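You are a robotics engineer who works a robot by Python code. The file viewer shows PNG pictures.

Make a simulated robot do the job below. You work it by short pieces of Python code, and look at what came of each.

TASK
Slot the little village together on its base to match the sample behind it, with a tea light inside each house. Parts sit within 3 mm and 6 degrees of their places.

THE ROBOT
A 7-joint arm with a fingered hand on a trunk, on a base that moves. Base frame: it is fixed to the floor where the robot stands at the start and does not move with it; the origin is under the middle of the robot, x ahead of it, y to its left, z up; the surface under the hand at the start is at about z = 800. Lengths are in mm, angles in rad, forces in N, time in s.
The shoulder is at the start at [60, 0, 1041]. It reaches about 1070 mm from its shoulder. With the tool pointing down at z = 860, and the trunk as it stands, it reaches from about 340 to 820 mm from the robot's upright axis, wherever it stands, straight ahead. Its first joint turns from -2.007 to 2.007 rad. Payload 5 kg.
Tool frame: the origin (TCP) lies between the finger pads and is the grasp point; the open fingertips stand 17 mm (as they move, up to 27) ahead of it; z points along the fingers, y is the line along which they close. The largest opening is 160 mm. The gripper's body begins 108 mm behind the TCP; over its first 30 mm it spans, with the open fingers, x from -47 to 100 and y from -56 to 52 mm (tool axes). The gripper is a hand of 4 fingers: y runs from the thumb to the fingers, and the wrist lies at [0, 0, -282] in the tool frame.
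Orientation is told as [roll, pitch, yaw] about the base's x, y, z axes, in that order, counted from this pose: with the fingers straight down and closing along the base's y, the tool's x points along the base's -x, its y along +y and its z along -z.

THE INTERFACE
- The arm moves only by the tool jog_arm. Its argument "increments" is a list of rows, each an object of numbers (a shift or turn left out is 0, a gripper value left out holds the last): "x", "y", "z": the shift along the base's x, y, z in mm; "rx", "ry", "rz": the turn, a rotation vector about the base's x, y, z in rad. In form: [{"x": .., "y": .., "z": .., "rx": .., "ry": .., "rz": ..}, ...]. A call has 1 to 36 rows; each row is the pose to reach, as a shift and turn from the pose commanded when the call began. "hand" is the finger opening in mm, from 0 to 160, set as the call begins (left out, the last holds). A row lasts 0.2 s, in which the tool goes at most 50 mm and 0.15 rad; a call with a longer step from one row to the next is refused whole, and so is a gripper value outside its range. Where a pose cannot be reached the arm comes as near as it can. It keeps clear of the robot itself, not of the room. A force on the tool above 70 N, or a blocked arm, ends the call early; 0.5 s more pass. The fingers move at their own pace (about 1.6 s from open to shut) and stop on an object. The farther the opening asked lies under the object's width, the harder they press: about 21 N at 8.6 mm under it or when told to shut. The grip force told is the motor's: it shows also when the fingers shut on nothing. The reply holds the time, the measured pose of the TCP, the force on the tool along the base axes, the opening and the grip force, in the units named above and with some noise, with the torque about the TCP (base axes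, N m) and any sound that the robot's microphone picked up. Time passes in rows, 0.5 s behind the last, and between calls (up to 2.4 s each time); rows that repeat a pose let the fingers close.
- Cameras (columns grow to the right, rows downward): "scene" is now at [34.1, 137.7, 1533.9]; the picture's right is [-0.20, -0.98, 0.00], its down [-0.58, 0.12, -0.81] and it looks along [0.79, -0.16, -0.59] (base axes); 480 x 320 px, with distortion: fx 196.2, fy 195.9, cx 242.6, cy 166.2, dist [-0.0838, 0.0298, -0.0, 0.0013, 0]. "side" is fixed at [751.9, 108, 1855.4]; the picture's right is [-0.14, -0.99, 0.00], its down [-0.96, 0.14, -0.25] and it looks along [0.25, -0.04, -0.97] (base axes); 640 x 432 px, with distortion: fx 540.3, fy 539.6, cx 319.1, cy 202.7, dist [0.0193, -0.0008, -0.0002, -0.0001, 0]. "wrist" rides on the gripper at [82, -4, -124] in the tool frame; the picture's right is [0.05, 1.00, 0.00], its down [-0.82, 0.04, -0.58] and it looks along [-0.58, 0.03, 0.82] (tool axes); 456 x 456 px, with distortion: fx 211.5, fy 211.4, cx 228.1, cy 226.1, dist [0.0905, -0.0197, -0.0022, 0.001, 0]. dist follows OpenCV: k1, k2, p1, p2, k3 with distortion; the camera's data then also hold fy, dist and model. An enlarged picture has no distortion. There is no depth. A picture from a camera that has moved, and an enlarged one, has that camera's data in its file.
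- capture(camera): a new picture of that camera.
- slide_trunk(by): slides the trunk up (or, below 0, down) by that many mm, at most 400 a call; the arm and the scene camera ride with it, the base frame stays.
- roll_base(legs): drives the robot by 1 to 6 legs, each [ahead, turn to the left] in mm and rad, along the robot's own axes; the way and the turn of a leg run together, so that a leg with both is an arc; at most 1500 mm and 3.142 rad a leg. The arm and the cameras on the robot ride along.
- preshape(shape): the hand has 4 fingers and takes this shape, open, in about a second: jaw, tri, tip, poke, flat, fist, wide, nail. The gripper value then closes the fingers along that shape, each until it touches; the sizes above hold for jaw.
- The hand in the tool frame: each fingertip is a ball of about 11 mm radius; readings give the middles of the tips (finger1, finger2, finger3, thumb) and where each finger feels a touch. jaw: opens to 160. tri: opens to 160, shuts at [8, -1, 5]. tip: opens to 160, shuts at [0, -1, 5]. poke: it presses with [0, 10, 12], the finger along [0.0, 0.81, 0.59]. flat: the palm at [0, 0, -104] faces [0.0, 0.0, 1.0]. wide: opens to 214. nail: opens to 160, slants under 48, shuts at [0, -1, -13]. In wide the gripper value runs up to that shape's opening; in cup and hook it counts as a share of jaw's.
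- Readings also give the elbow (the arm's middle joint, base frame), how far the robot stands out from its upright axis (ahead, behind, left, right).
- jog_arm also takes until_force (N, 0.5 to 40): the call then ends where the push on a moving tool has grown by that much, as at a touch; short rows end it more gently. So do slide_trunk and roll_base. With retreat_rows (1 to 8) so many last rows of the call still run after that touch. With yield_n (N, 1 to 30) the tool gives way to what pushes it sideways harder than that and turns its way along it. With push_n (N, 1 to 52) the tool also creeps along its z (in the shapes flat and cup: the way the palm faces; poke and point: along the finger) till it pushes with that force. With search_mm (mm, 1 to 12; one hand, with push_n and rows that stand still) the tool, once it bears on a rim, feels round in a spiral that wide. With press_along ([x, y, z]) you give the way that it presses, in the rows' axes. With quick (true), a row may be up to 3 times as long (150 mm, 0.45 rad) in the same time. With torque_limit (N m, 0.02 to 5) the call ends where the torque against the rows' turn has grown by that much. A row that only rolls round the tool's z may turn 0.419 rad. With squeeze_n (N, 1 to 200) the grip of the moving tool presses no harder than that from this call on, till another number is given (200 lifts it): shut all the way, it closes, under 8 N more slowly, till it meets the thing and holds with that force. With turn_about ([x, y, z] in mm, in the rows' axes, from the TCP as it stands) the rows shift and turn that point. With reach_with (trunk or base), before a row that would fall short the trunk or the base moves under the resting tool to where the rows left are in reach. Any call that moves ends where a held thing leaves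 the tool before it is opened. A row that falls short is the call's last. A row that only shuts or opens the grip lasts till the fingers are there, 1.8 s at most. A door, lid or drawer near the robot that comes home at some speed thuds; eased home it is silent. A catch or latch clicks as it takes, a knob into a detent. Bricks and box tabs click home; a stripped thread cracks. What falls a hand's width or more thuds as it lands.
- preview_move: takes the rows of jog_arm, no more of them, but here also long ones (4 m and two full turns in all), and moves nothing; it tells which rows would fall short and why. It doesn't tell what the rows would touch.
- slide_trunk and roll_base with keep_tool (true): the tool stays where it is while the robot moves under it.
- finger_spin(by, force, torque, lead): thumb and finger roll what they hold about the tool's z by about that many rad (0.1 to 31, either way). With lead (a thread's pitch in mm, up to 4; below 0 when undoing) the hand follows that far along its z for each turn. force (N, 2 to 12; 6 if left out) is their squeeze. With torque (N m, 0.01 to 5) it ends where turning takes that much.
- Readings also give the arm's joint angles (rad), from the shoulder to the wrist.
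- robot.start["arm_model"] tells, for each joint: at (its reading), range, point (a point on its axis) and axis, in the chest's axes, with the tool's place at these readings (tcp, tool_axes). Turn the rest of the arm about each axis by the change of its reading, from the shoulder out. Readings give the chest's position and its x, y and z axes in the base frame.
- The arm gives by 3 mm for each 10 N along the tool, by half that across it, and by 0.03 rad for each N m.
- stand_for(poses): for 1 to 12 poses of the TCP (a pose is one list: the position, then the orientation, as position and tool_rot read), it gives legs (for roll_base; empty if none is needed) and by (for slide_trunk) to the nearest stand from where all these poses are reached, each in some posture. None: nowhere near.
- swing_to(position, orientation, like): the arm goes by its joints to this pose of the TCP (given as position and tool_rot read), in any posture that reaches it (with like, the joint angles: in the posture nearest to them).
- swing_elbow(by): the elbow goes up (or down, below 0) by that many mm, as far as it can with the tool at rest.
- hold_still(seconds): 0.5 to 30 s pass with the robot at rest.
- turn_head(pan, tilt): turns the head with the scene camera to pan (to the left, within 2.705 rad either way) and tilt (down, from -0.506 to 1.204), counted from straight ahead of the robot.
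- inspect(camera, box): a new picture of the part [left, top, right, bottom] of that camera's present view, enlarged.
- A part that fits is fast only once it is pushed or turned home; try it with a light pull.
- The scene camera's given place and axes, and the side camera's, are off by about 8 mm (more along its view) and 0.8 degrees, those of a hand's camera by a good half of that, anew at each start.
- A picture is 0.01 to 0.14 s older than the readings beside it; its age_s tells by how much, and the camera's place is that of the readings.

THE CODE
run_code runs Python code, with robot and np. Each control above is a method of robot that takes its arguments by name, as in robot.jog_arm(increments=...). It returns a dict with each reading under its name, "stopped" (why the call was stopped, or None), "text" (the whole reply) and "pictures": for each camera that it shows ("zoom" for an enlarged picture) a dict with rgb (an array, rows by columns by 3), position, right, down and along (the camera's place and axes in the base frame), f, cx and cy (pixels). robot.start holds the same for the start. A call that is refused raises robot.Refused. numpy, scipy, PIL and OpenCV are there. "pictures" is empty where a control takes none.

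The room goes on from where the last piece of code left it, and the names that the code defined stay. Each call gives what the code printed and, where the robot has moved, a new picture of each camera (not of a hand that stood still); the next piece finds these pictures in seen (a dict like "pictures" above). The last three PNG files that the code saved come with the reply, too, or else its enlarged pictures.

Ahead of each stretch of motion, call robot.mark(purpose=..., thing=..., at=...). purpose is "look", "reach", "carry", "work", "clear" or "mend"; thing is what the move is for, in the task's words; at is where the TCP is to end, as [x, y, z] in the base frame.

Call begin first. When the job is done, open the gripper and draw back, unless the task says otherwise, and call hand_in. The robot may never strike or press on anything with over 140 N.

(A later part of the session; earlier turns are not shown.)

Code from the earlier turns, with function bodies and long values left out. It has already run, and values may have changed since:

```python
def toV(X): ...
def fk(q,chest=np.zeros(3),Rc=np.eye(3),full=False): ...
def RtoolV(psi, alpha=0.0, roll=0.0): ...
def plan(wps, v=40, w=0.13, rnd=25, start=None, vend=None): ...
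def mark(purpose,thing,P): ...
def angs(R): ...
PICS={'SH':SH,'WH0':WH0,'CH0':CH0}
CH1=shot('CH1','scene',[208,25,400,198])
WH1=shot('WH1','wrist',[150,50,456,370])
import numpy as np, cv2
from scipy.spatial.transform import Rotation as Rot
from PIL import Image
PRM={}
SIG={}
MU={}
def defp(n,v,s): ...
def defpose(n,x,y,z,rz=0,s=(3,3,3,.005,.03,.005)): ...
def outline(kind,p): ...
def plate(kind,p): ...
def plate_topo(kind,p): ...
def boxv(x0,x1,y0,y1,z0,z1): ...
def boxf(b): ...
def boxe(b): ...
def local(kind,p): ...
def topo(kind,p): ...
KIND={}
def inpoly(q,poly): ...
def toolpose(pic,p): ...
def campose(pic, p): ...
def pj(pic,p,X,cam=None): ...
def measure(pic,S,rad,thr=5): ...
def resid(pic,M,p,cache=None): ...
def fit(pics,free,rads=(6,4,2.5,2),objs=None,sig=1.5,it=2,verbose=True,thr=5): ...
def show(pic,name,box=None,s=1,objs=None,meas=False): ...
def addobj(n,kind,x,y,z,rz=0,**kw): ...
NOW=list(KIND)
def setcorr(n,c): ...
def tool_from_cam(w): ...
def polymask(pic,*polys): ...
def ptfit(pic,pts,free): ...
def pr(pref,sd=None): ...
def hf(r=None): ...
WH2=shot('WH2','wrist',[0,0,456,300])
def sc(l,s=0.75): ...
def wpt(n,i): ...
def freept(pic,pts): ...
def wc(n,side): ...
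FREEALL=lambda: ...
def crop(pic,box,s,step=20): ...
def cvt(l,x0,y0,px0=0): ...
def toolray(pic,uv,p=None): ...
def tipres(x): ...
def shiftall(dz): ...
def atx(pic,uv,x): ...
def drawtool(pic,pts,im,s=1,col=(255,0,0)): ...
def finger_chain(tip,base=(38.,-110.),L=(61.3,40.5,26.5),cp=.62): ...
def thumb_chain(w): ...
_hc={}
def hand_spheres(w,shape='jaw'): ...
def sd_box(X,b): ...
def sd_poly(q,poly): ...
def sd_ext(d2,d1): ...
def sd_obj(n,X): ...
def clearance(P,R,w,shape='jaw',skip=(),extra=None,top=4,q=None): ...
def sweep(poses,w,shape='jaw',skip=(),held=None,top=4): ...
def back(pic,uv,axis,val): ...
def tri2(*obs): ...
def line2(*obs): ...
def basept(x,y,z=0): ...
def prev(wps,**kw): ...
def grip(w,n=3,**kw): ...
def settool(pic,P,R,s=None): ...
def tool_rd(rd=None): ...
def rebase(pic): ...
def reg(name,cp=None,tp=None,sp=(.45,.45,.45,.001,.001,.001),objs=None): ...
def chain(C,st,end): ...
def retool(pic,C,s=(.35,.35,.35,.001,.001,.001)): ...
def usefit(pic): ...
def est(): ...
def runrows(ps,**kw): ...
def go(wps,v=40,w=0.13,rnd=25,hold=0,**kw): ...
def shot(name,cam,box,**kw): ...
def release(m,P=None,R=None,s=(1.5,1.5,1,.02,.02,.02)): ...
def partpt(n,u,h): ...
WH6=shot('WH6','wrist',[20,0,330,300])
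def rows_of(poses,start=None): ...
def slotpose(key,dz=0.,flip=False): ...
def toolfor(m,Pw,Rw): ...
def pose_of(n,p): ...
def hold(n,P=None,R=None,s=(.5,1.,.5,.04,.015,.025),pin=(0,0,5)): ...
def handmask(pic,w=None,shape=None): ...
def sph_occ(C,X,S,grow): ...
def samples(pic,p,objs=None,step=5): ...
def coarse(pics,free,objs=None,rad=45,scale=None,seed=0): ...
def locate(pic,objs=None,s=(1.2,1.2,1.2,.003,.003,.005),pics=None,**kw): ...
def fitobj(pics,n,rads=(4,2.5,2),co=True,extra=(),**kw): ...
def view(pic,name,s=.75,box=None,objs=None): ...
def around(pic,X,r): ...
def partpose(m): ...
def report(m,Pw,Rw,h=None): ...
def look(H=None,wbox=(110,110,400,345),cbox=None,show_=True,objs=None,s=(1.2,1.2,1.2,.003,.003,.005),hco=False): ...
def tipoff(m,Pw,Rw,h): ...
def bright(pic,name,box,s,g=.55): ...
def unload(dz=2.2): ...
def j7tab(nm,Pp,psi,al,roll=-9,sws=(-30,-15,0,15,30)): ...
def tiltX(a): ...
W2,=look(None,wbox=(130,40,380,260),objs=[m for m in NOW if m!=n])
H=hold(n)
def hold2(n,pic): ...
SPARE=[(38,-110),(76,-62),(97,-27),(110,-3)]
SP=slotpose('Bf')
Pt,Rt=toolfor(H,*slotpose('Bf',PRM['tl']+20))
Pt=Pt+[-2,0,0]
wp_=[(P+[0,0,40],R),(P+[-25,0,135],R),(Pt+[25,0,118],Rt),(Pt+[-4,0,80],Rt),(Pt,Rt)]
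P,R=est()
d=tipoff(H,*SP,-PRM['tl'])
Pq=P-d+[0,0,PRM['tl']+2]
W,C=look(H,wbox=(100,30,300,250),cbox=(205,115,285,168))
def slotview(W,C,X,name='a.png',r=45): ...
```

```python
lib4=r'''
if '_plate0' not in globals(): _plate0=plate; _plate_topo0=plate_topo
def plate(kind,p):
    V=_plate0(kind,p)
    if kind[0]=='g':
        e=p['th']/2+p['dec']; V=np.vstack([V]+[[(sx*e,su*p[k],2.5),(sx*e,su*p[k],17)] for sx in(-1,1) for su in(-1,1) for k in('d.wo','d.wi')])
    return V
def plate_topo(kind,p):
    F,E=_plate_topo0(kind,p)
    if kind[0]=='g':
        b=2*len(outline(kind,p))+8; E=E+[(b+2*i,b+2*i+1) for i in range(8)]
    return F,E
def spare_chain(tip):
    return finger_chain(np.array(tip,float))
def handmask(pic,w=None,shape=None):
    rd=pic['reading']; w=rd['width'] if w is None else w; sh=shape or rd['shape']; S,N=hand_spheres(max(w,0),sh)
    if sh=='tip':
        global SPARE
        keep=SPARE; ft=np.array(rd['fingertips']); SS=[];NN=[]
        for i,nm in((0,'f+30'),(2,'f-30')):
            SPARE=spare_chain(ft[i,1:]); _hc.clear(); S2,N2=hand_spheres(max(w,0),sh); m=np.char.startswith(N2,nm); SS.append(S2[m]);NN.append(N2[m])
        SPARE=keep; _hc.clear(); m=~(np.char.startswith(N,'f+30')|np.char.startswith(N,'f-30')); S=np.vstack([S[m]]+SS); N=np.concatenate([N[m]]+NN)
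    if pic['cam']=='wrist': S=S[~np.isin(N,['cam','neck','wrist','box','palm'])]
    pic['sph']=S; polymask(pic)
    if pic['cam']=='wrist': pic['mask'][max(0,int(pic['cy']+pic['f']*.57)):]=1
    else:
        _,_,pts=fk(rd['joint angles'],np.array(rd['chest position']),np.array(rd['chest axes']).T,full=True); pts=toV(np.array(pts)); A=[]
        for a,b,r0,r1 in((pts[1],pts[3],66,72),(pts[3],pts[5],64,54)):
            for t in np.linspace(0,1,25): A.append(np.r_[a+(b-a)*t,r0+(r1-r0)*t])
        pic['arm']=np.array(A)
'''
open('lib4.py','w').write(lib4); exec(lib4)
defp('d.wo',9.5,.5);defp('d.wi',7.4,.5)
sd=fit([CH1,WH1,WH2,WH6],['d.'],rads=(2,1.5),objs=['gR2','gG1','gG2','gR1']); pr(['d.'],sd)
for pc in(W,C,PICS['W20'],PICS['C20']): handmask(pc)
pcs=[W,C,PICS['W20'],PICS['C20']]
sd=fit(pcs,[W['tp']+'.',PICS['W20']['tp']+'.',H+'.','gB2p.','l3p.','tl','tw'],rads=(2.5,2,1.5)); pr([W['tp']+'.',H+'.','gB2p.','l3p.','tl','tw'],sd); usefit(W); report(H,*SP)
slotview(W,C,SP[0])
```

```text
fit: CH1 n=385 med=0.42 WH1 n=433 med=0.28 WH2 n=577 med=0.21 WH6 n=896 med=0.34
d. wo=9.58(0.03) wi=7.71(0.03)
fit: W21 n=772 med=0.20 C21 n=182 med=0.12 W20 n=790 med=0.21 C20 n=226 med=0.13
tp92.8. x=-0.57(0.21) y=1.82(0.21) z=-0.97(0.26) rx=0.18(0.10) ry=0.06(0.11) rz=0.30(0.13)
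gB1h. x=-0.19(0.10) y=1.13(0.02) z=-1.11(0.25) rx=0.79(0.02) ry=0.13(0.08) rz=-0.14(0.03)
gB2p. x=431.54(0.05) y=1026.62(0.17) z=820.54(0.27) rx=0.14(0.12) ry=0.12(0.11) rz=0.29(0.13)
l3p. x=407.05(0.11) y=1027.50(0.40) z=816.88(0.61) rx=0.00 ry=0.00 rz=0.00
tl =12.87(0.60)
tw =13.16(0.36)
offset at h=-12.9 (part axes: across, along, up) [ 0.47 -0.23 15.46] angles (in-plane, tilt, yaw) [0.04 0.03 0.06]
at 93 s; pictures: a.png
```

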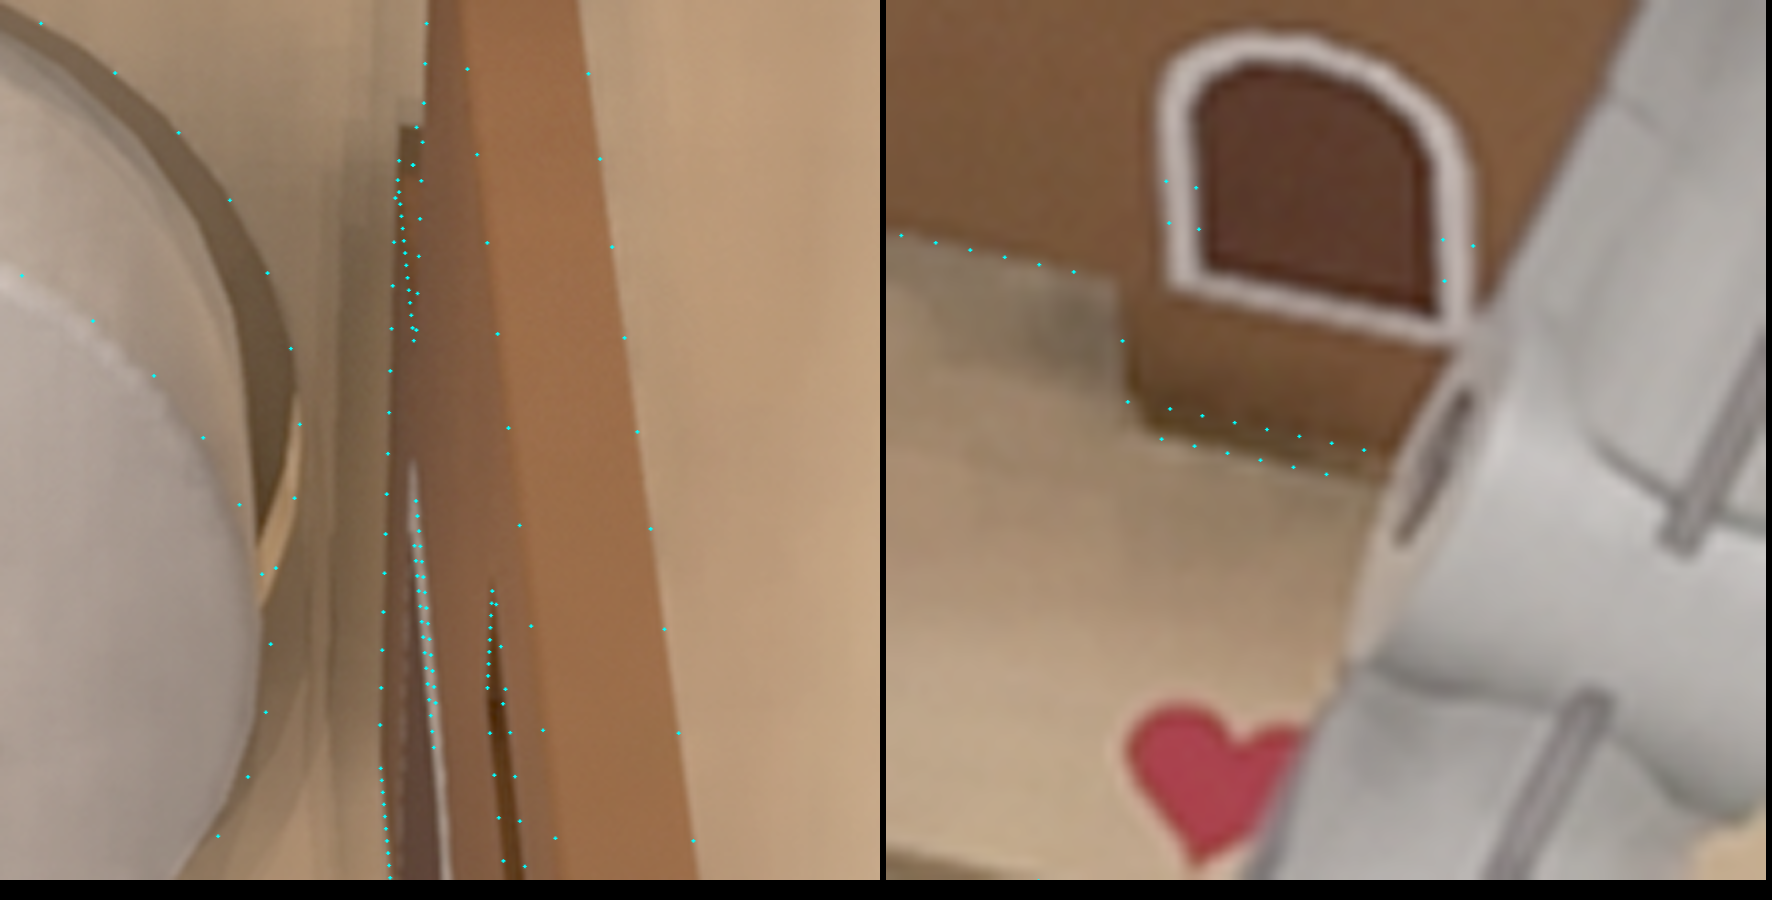

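```python
P,R=est(); d=np.array([.52,-.15,0])
mark('work','brown gable',P+[0,0,-15.5])
r=runrows([(P-d+[0,0,-h],R) for h in(.6,1.4,2.3,3.2,4,4.5,4.5)])
def look2(H,wbox,cbox,extra=()):
    pcs=look(H,wbox=wbox,cbox=cbox)
    sd=fit(pcs,[pcs[0]['tp']+'.',H+'.']+list(extra),rads=(2,1.5)); usefit(pcs[0]); pr([H+'.']+list(extra),sd); return pcs+[None]*(2-len(pcs))
W,C=look2(H,(100,30,300,250),(205,115,285,168)); report(H,*SP); slotview(W,C,SP[0])
```

```text
t 94.2 V [ 384.04 1021.79  928.2 ] ang [90.07 22.   -7.62] F(V) [-0.1  0.2 -0.8] T(V) [ 0.03 -0.01  0.  ] w 0.6 grip 20.7 stop None
   q [-0.265, 0.161, -0.098, 2.128, 0.262, 1.054, 2.89] elbow [ 127.  791. 1416.] chest z 1040.5
   fingertips: [[29.6, 103.1, 1.5], [-0.7, 9.3, 5.9], [-30.2, 95.1, 4.5], [0.1, -11.1, 2.9]] | touch: [-, [-0.6, 2.3, 4.4], -, [-0.7, -1.2, 3.6]] | joints allow a turn about the tool's z of: [0.175, -6.283]
   read-aim [ 1.4  -1.59  2.61] [-0.3  -0.12 -0.17]
fit: W22 n=428 med=0.21
tp94.2. x=0.02(0.05) y=2.17(0.15) z=1.12(0.15) rx=0.17(0.05) ry=0.04(0.03) rz=0.29(0.04)
score 0.73 tool [ 383.33 1024.03  927.81] [90.19 22.26 -7.71]
fit: C22 n=164 med=0.12
fit: W22 n=331 med=0.22 C22 n=24 med=0.27
score 0.00 gB1h. x=-0.28(0.12) y=1.13(0.03) z=-0.86(0.31) rx=0.79(0.03) ry=0.18(0.11) rz=-0.12(0.05)
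fit: W22 n=751 med=0.21 C22 n=188 med=0.13
gB1h. x=-0.30(0.12) y=1.13(0.03) z=-0.76(0.33) rx=0.79(0.03) ry=0.19(0.11) rz=-0.12(0.05)
offset at h=-12.9 (part axes: across, along, up) [ 0.54  0.36 12.78] angles (in-plane, tilt, yaw) [-0.03  0.01  0.05]
at 94 s; pictures: scene, wrist, side, a.png
```

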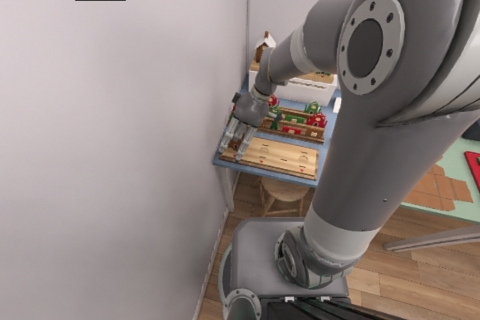

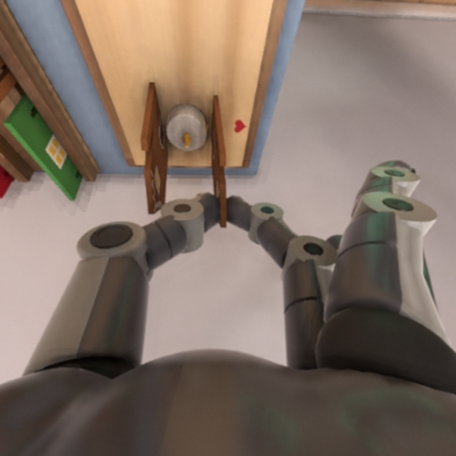

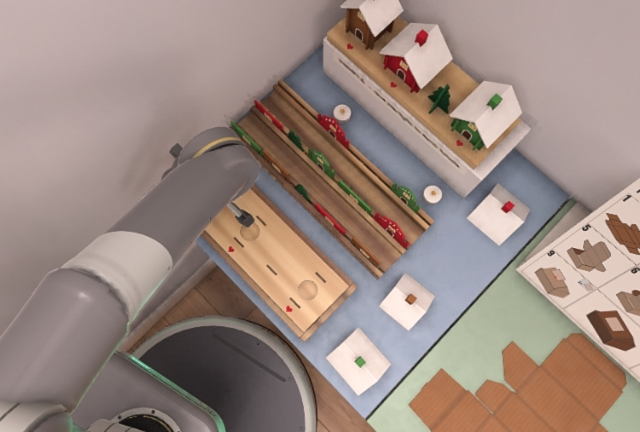

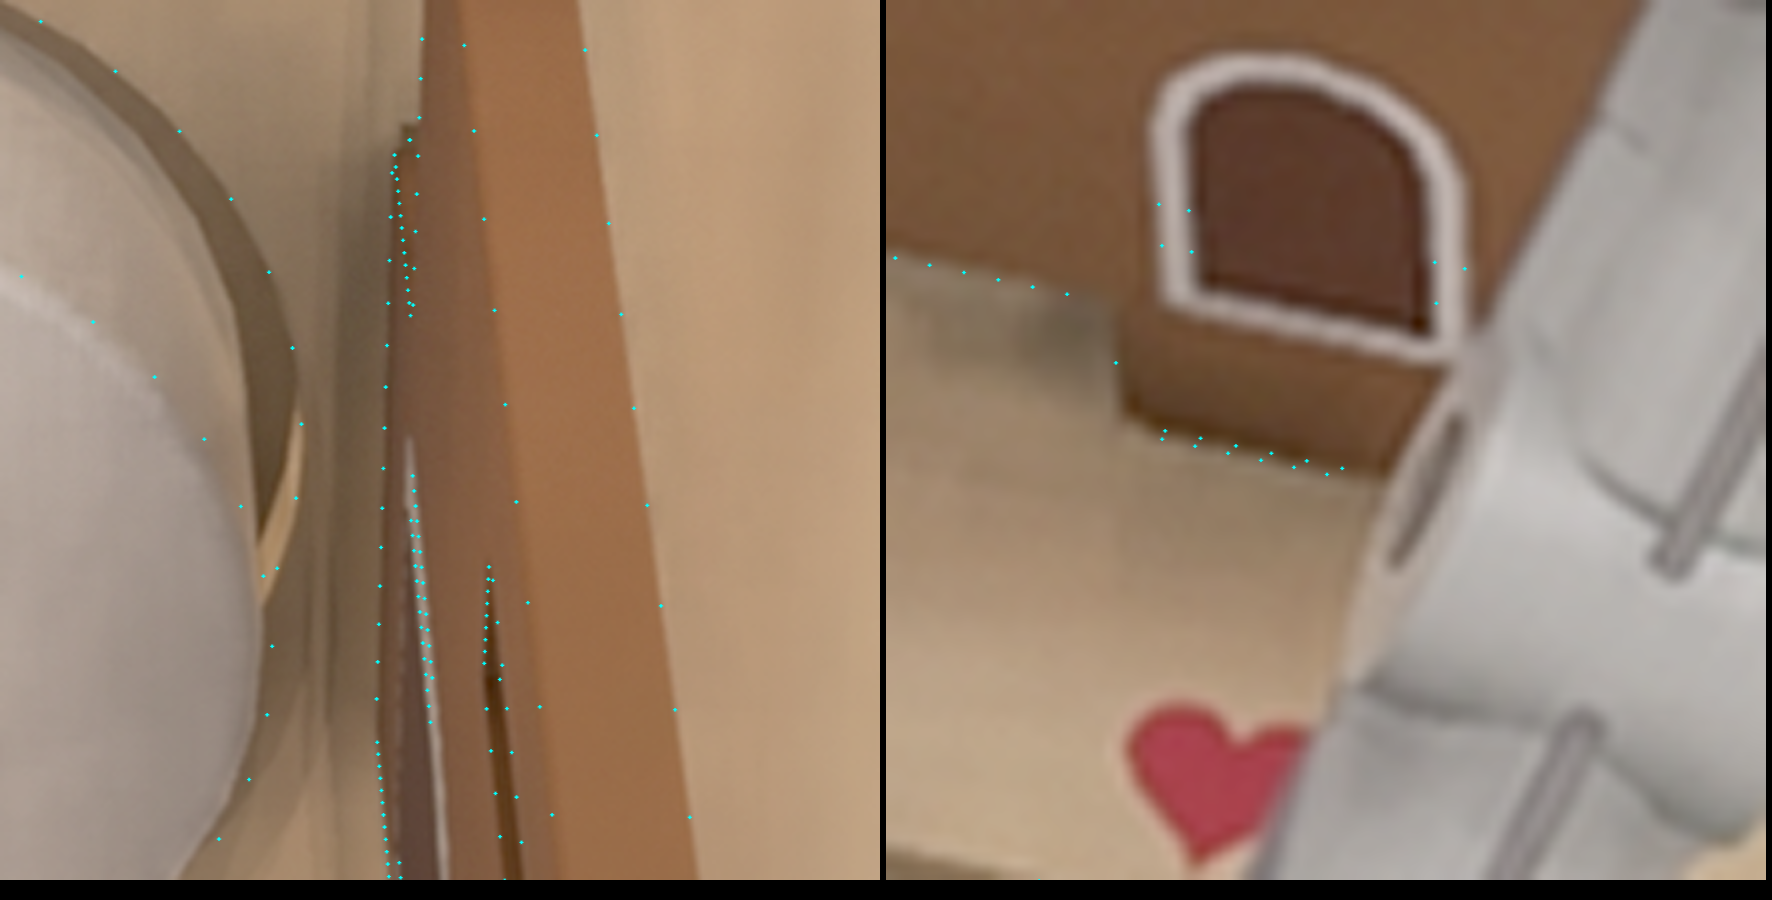

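```python
P,R=est(); d=np.array([.6,.4,0])
r=runrows([(P-d+[0,0,-h],R) for h in(0,.4,1,1.6,2,2)])
W,C=look2(H,(100,30,300,250),(205,115,285,168)); report(H,*SP); slotview(W,C,SP[0])
```

```text
t 95.5 V [ 384.19 1020.81  925.2 ] ang [90.13 22.   -7.62] F(V) [-0.2 -0.1 -0.2] T(V) [-0.04 -0.01  0.04] w 0.6 grip 21.0 stop None
   q [-0.264, 0.164, -0.098, 2.135, 0.269, 1.047, 2.885] elbow [ 128.  793. 1416.] chest z 1040.5
   fingertips: [[29.6, 103.1, 1.5], [-0.7, 9.3, 5.9], [-30.2, 95.1, 4.5], [0.1, -11.1, 2.9]] | touch: [-, [-1.3, 1.9, 4.9], -, [0.3, -2.1, 4.1]] | joints allow a turn about the tool's z of: [0.175, -6.283]
   read-aim [ 0.72 -2.39 -0.69] [-0.29 -0.03 -0.13]
fit: W23 n=427 med=0.22
tp95.5. x=0.09(0.06) y=1.39(0.16) z=0.37(0.18) rx=0.19(0.05) ry=0.03(0.03) rz=0.28(0.04)
score 0.75 tool [ 382.8  1022.85  925.06] [90.19 22.28 -7.7 ]
fit: C23 n=164 med=0.12
fit: W23 n=319 med=0.24 C23 n=20 med=0.29
score 0.00 gB1h. x=-0.28(0.12) y=1.13(0.03) z=-0.84(0.32) rx=0.83(0.03) ry=-0.05(0.11) rz=-0.17(0.05)
fit: W23 n=738 med=0.22 C23 n=182 med=0.12
gB1h. x=-0.30(0.13) y=1.13(0.03) z=-0.74(0.34) rx=0.83(0.03) ry=-0.03(0.11) rz=-0.16(0.05)
offset at h=-12.9 (part axes: across, along, up) [ 0.09 -0.37 10.02] angles (in-plane, tilt, yaw) [ 0.21 -0.05  0.04]
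at 96 s; pictures: scene, wrist, side, a.png
```

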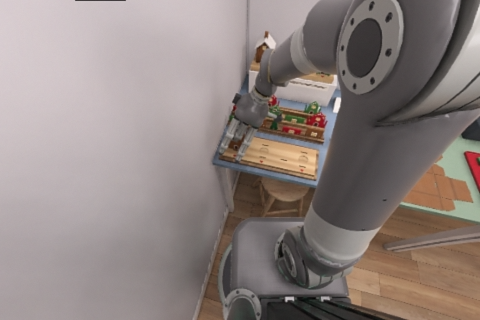

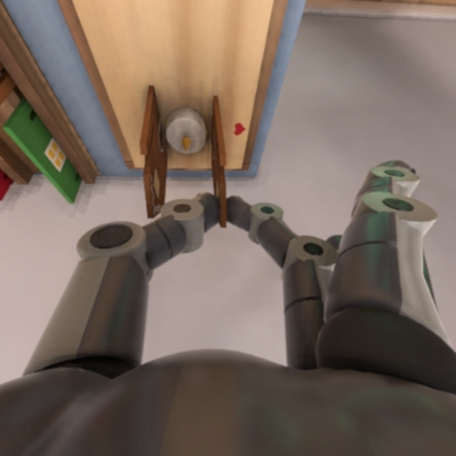

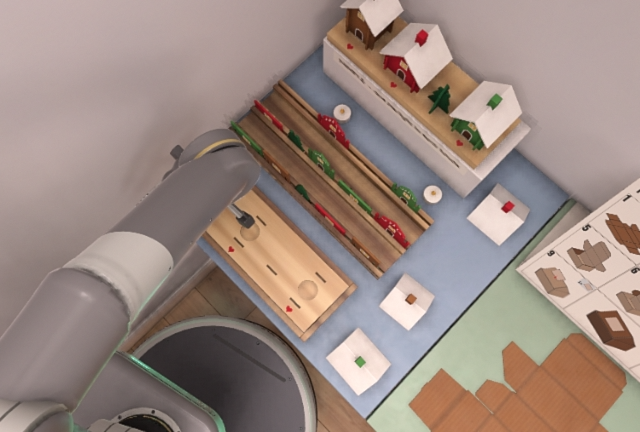

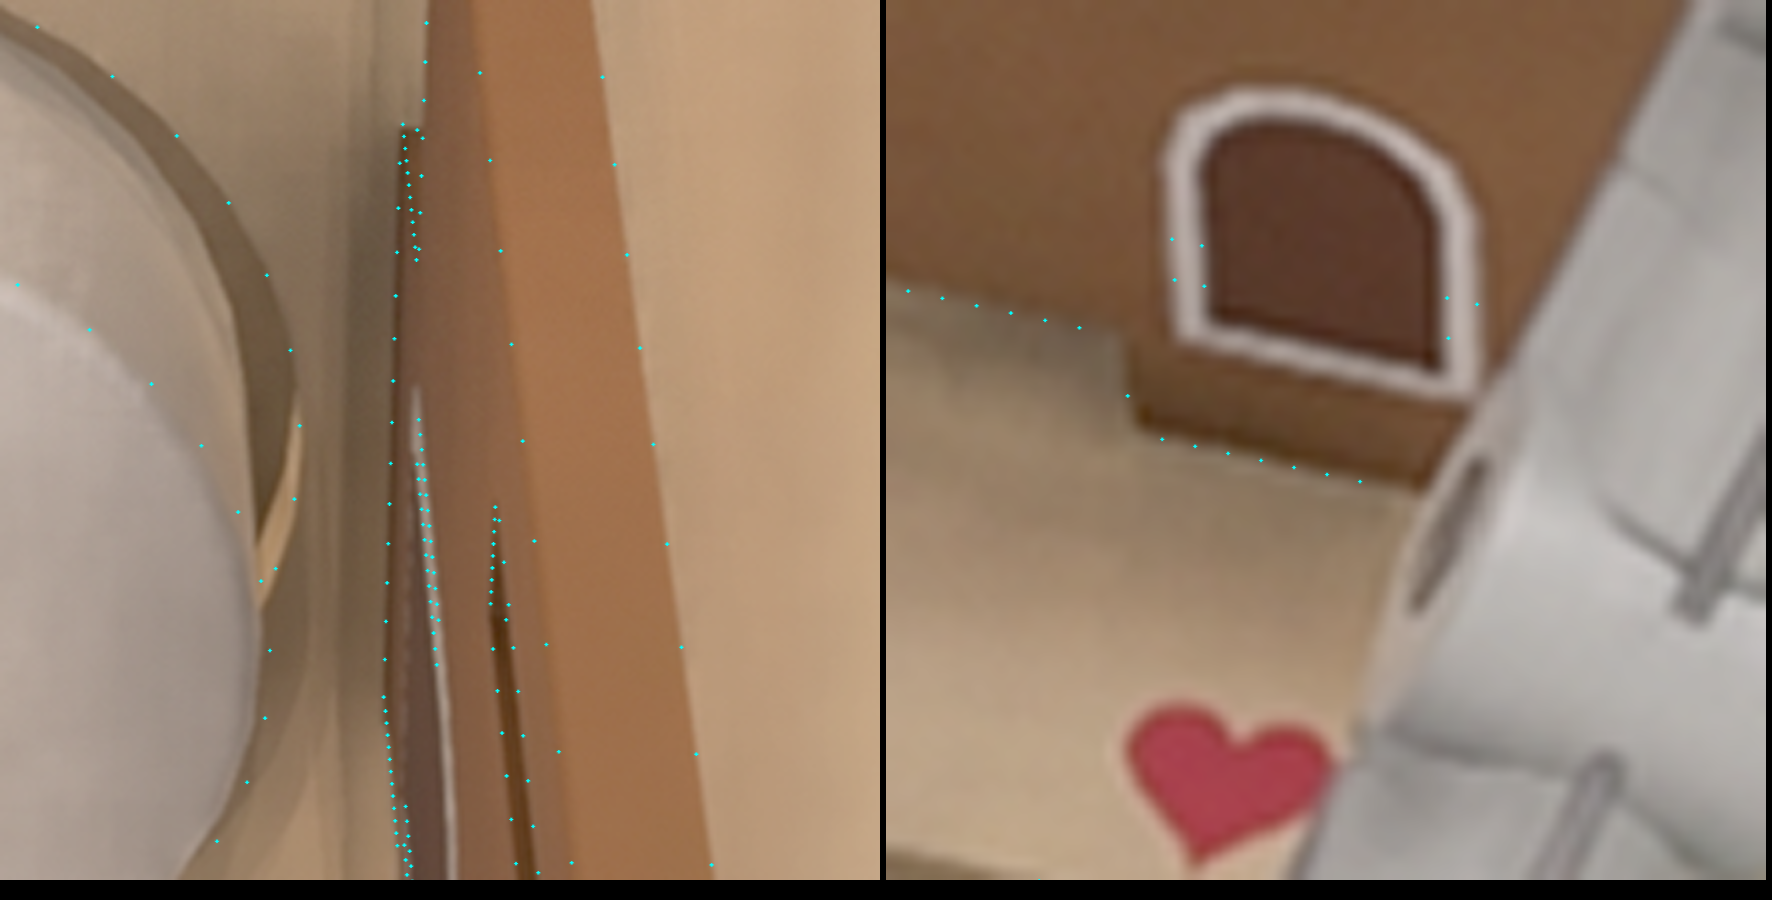

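```python
P,R=est()
r=runrows([(P+[0,.3,-h],R) for h in(2.5,5.5,8.2,10,11.2,11.6,11.6)])
W,C=look2(H,(100,30,300,250),(205,115,285,168)); report(H,*SP,h=0); slotview(W,C,SP[0])
```

```text
t 97.0 V [ 382.86 1021.54  915.2 ] ang [90.13 22.   -7.62] F(V) [-0.1  0.7  2.6] T(V) [ 0.   -0.01  0.01] w 0.6 grip 21.4 stop None
   q [-0.264, 0.18, -0.096, 2.145, 0.291, 1.019, 2.875] elbow [ 128.  795. 1414.] chest z 1040.5
   fingertips: [[29.6, 103.1, 1.5], [-0.7, 9.3, 5.9], [-30.2, 95.1, 4.5], [0.1, -11.1, 2.9]] | touch: [-, [-0.4, 1.8, 5.1], -, [-0.2, -1.8, 4.5]] | joints allow a turn about the tool's z of: [0.175, -6.283]
   read-aim [-0.15 -1.16  1.73] [-0.29 -0.06 -0.1 ]
fit: W24 n=415 med=0.22
tp97.0. x=-0.22(0.05) y=1.78(0.14) z=1.43(0.15) rx=0.19(0.05) ry=0.03(0.03) rz=0.29(0.04)
score 0.77 tool [ 382.49 1023.54  914.51] [90.19 22.28 -7.7 ]
fit: C24 n=154 med=0.10
fit: W24 n=294 med=0.24 C24 n=12 med=0.41
score 0.00 gB1h. x=-0.35(0.13) y=1.17(0.03) z=-0.90(0.34) rx=0.91(0.04) ry=0.31(0.12) rz=-0.15(0.05)
fit: W24 n=688 med=0.22 C24 n=164 med=0.10
gB1h. x=-0.38(0.13) y=1.17(0.03) z=-0.77(0.37) rx=0.91(0.04) ry=0.33(0.12) rz=-0.14(0.05)
offset at h=0.0 (part axes: across, along, up) [-0.13 -0.24 -0.47] angles (in-plane, tilt, yaw) [-0.15 -0.12  0.04]
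at 97 s; pictures: scene, wrist, side, a.png
```

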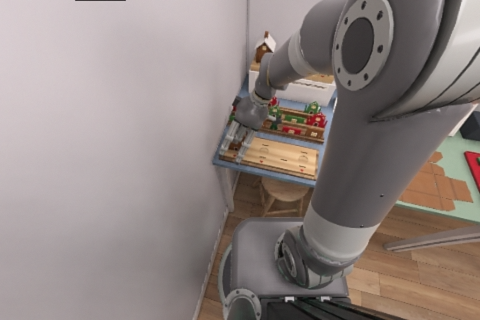

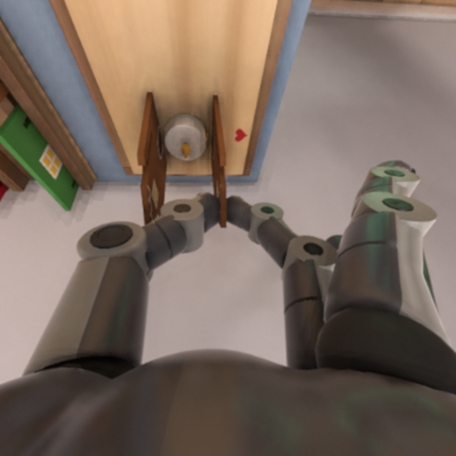

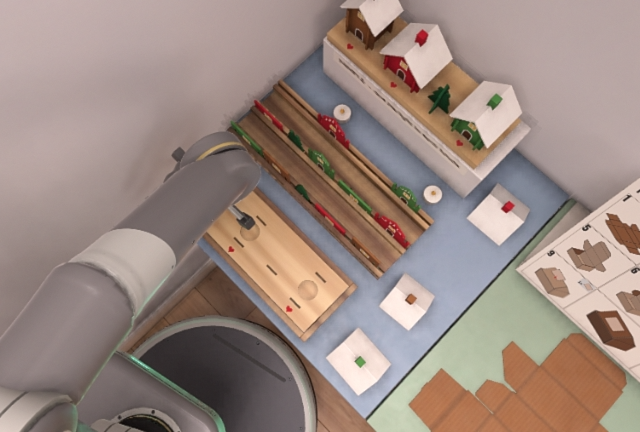

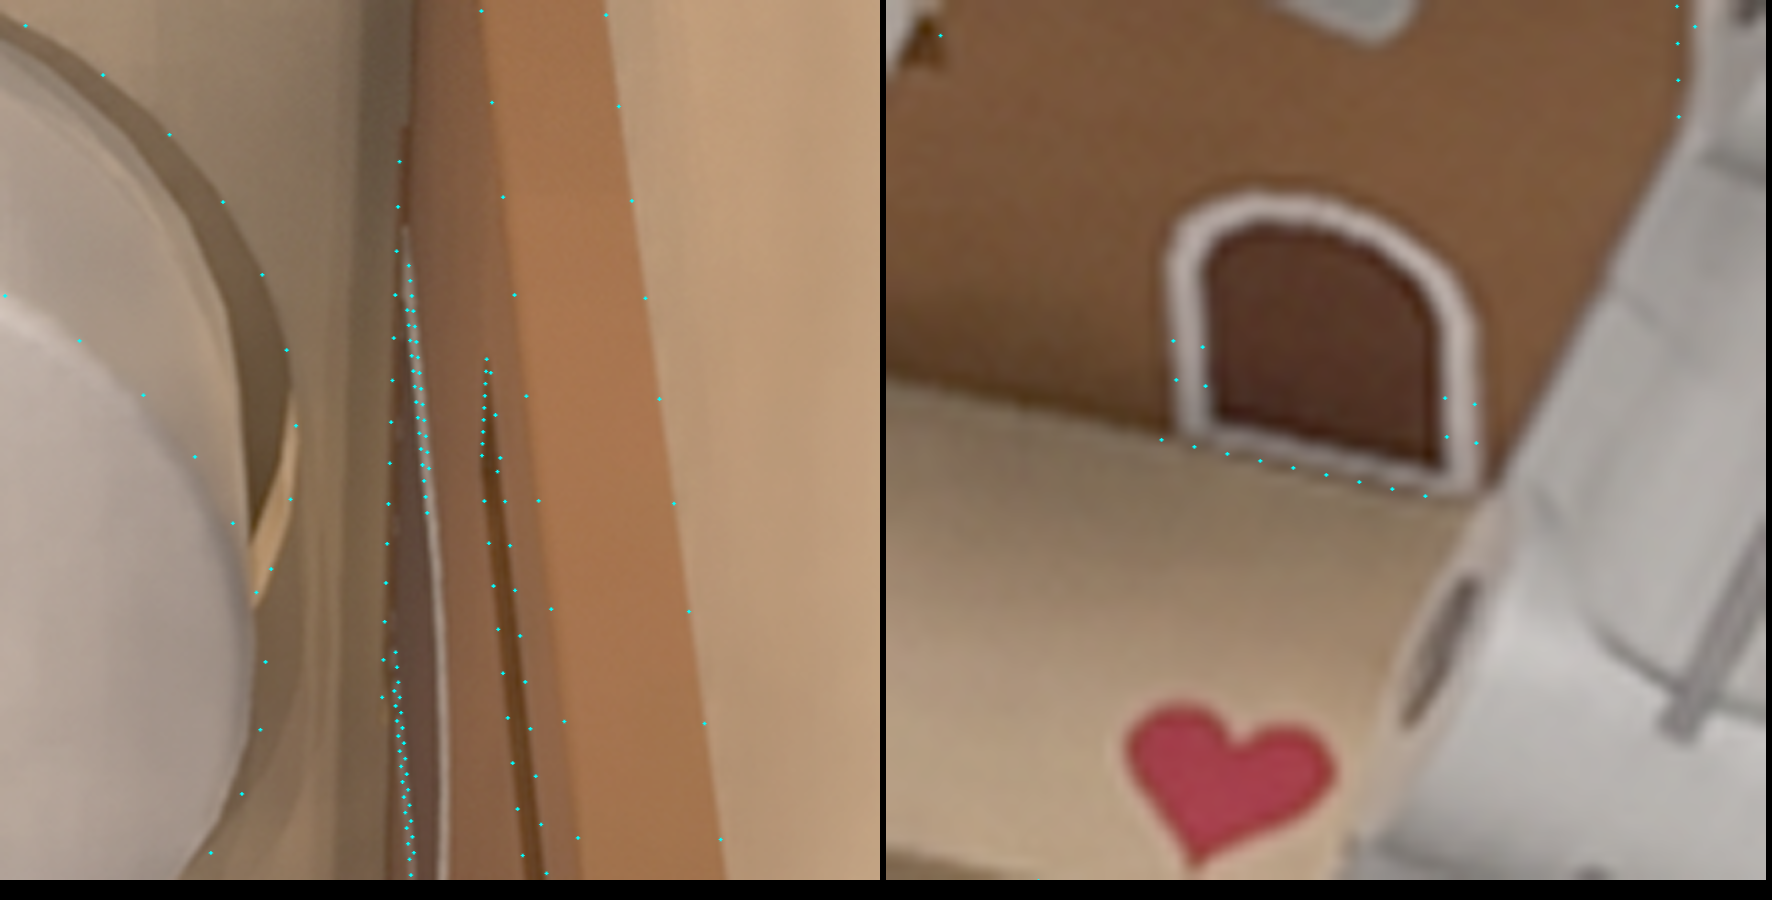

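```python
Pw,Rw=partpose(H); Pw[2]=PRM['base.z']+.2; release(H,Pw,Rw,s=(.5,.5,.5,.01,.03,.01)); unload(1.3)
_hs=hand_spheres; _hc2={}
def hand_spheres(w,shape='jaw'):
    global SPARE
    if shape not in('tipU','tipO'): return _hs(w,shape)
    key=(round(w,1),shape)
    if key not in _hc2:
        keep=SPARE; SS=[];NN=[]
        for i,t_ in enumerate([(122,-12),(110,-3),(95,4.5)] if shape=='tipU' else [(122,-12),(118,-9)]):
            SPARE=spare_chain(t_); _hc.clear(); S,N=_hs(w,'tip'); m=np.ones(len(N),bool) if i==0 else (np.char.startswith(N,'f+30')|np.char.startswith(N,'f-30')); SS.append(S[m]);NN.append(N[m])
        SPARE=keep;_hc.clear(); _hc2[key]=(np.vstack(SS),np.concatenate(NN))
    return _hc2[key]
PINT=np.array([0,1.8,5.3])
def wallpose(h,side,dz=0.,turn=1):
    return basept(PRM['b.hx'],PRM['b.y'+h]+side*PRM['g'+h+'.sc'],dz),pose_of('base',PRM)[1]@Rot.from_euler('z',turn*np.pi/2).as_matrix()
def grasp(n,psi,al,u,h,roll=-7.7,pin=None):
    Rg=pose_of(n,PRM)[1]@RtoolV(psi,al,roll); return partpt(n,u,h)-Rg@(PINT if pin is None else pin),Rg
def placed_tool(n,G,W_):
    Po,Ro=pose_of(n,PRM); Ph,Rh=G[1].T@(Po-G[0]),G[1].T@Ro; Rt=W_[1]@Rh.T; return W_[0]-Rt@Ph,Rt
def simadd(n,kind,P,R):
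    KIND[n]=kind
    for k_,v in zip(('x','y','z','rx','ry','rz'),np.r_[P,Rot.from_matrix(R).as_euler('xyz')]): defp(n+'.'+k_,v,0)
    NOW.append(n)
def cmin(P,R,w,shape,skip=()): return clearance(P,R,w,shape,skip=skip,top=1)[0]
def wallopts(n,h,side,psis,als,us,dep=8,top=4):
    o=[]
    for psi in psis:
        for al in als:
            for u in us:
                G=grasp(n,psi,al,u,PRM[KIND[n]+'.H']-dep)
                c1=min(cmin(*G,16,'tipO',(n,)),cmin(*G,1,'tipU',(n,)))
                for turn in(1,-1):
                    T=placed_tool(n,G,wallpose(h,side,0,turn)); c2=min(cmin(*T,1,'tipU',(n,)),cmin(*T,10,'tipO',(n,)))
                    o.append((min(c1[0],c2[0]),psi,al,u,turn,round(angs(T[1])[0]),c1,c2))
    o.sort(key=lambda x:-x[0]); print(n,h,side)
    for x in o[:top]: print('  ',x)
for n_,side in(('wB1',1),('wB1',-1),('wB2',1),('wB2',-1)): wallopts(n_,'B',side,(-270,-90),(-10,0,10,20),(-8,-4,0,4,8))
```

```text
wB1 B 1
   (-26.5, -270, -10, -4, 1, -180, (-11.3, 'gB2p', 'f-30.2'), (-26.5, 'wall', 'wrist'))
   (-26.5, -270, -10, 0, 1, -180, (-10.7, 'gB2p', 'f-30.2'), (-26.5, 'wall', 'wrist'))
   (-26.5, -270, -10, 4, 1, -180, (-12.8, 'gB2p', 'f-30.2'), (-26.5, 'wall', 'wrist'))
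   (-26.5, -270, -10, 8, 1, -180, (-12.8, 'gB2p', 'f-30.2'), (-26.5, 'wall', 'wrist'))
wB1 B -1
   (1.8, -90, 20, -8, -1, -180, (1.8, 'gR1', 'f-30.2'), (2.2, 'gB1p', 'th.2'))
   (1.6, -90, 10, -8, -1, -180, (1.6, 'gR1', 'f-30.2'), (2.3, 'gB1p', 'th.2'))
   (1.5, -90, -10, 0, -1, -180, (1.5, 'gR1', 'f-30.2'), (3.9, 'gB1p', 'th.j2'))
   (1.5, -90, -10, 4, -1, -180, (1.5, 'gR1', 'f-30.2'), (6.0, 'gB2p', 'th.2'))
wB2 B 1
   (-26.5, -270, -10, -4, 1, -180, (-6.8, 'gR2', 'th.1'), (-26.5, 'wall', 'wrist'))
   (-26.5, -270, -10, 0, 1, -180, (-4.4, 'gR2', 'th.1'), (-26.5, 'wall', 'wrist'))
   (-26.5, -270, -10, 4, 1, -180, (-2.6, 'gR2', 'th.j1'), (-26.5, 'wall', 'wrist'))
   (-26.5, -270, -10, 8, 1, -180, (-1.4, 'gR2', 'th.j1'), (-26.5, 'wall', 'wrist'))
wB2 B -1
   (3.2, -90, -10, 4, -1, -180, (3.2, 'gR2', 'f-30.j2'), (6.0, 'gB2p', 'th.2'))
   (2.7, -90, 0, 0, -1, -180, (2.7, 'gG2', 'f+30.2'), (8.6, 'gB2p', 'th.j2'))
   (2.5, -90, 10, 0, -1, -180, (2.5, 'gR2', 'f-30.j2'), (3.6, 'gB2p', 'th.j2'))
   (2.4, -90, 0, 4, -1, -180, (2.4, 'gR2', 'f-30.j2'), (4.6, 'gB2p', 'th.j2'))
at 97 s; pictures: none, as the robot has not moved
```

```python
lib5=r'''
if '_local0' not in globals(): _local0=local; _topo0=topo
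def local(kind,p):
    if kind=='box': raise KeyError
    if kind[:2]=='bx': return boxv(*[p[kind+'.'+k] for k in('x0','x1','y0','y1','z0','z1')])
    return _local0(kind,p)
def topo(kind,p):
    if kind[:2]=='bx': return boxf(0),boxe(0)
    return _topo0(kind,p)
'''
open('lib5.py','w').write(lib5); exec(lib5)
BX={}
def addbox(n,b):
    for k_,v in zip(('x0','x1','y0','y1','z0','z1'),b): defp('bx'+n+'.'+k_,v,2)
    KIND['B'+n]='bx'+n; defpose('B'+n,0,0,0,rz=PRM['gR1.rz'],s=(0,0,0,0,0,0)); PRM['B'+n+'.rz']=0; BX[n]='B'+n
addbox('ped',(760.5,900,665,1068,799.5,926)); addbox('r3b',(665.6,675.7,675,1110,803.5,825)); addbox('r3f',(650.6,660.8,675,1110,803.5,825))
addbox('r2b',(600,610.2,675,1110,803.5,821)); addbox('r2f',(585,595.2,675,1110,803.5,821)); addbox('r1b',(534.6,544.7,675,1110,803.5,821)); addbox('r1f',(519.7,529.8,675,1110,803.5,821))
pcs=[]
for nm in('SH','CH1','WH1','WH2','WH3','WH4','WH6','WH8','W17','W19'):
    q=dict(PICS[nm]); q['objs']=[m for m in q['objs'] if m!='static']+list(BX.values()); pcs.append(q)
fr=['bx'+n+'.' for n in BX]
coarse(pcs,['bxped.x0','bxped.y0','bxped.y1','bxr3b.z1','bxr3b.x1'],['Bped','Br3b'],rad=30)
sd=fit(pcs,fr,rads=(12,7,4,2.5),objs=list(BX.values())); pr(fr,sd); pr(['l1.','l2.','gR1.','gG2.','rR.'])
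view(pcs[-2],'a.png',.7,objs=list(BX.values())); view(pcs[3],'b.png',.6,objs=list(BX.values()))
```

```text
fit: SH n=324 med=0.64 CH1 n=222 med=0.48 WH1 n=194 med=0.45 WH2 n=108 med=0.14 WH3 n=103 med=0.28 WH4 n=54 med=0.36 WH6 n=111 med=0.58 WH8 n=77 med=0.58 W17 n=52 med=0.33 W19 n=29 med=0.30
bxped. x0=759.17(0.15) x1=898.53(0.31) y0=665.88(0.10) y1=1067.00(0.28) z0=799.78(0.35) z1=926.19(0.24)
bxr3b. x0=665.58(0.14) x1=675.47(0.06) y0=675.41(0.05) y1=1107.44(0.16) z0=803.63(1.69) z1=825.54(0.15)
bxr3f. x0=651.38(0.08) x1=661.18(0.05) y0=675.37(0.04) y1=1107.53(0.16) z0=802.13(0.27) z1=825.54(0.12)
bxr2b. x0=600.76(0.10) x1=609.90(0.08) y0=675.35(0.05) y1=1111.07(0.22) z0=803.01(0.75) z1=819.70(0.16)
bxr2f. x0=585.94(0.11) x1=595.57(0.12) y0=675.26(0.05) y1=1107.27(0.16) z0=802.57(0.43) z1=819.60(0.13)
bxr1b. x0=535.27(0.14) x1=544.66(0.12) y0=675.20(0.05) y1=1110.76(0.29) z0=802.55(0.41) z1=817.50(0.21)
bxr1f. x0=520.90(0.13) x1=530.04(0.14) y0=675.10(0.06) y1=1109.79(0.29) z0=798.21(0.29) z1=817.42(0.15)
l1. x=714.76 y=966.18 z=799.49 rx=0.00 ry=0.00 rz=0.00
l2. x=717.55 y=715.35 z=799.48 rx=0.00 ry=0.00 rz=0.00
gR1. x=663.16 y=941.60 z=816.79 rx=-0.10 ry=-0.09 rz=0.17
gG2. x=663.61 y=745.72 z=817.28 rx=0.03 ry=0.00 rz=0.13
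rR. L=41.25 a=50.40 sl=1.00 ch=17.29 x=785.97 y=595.88 z=848.63 rx=0.04 ry=0.02 rz=92.40
at 97 s; pictures: a.png, b.png
```

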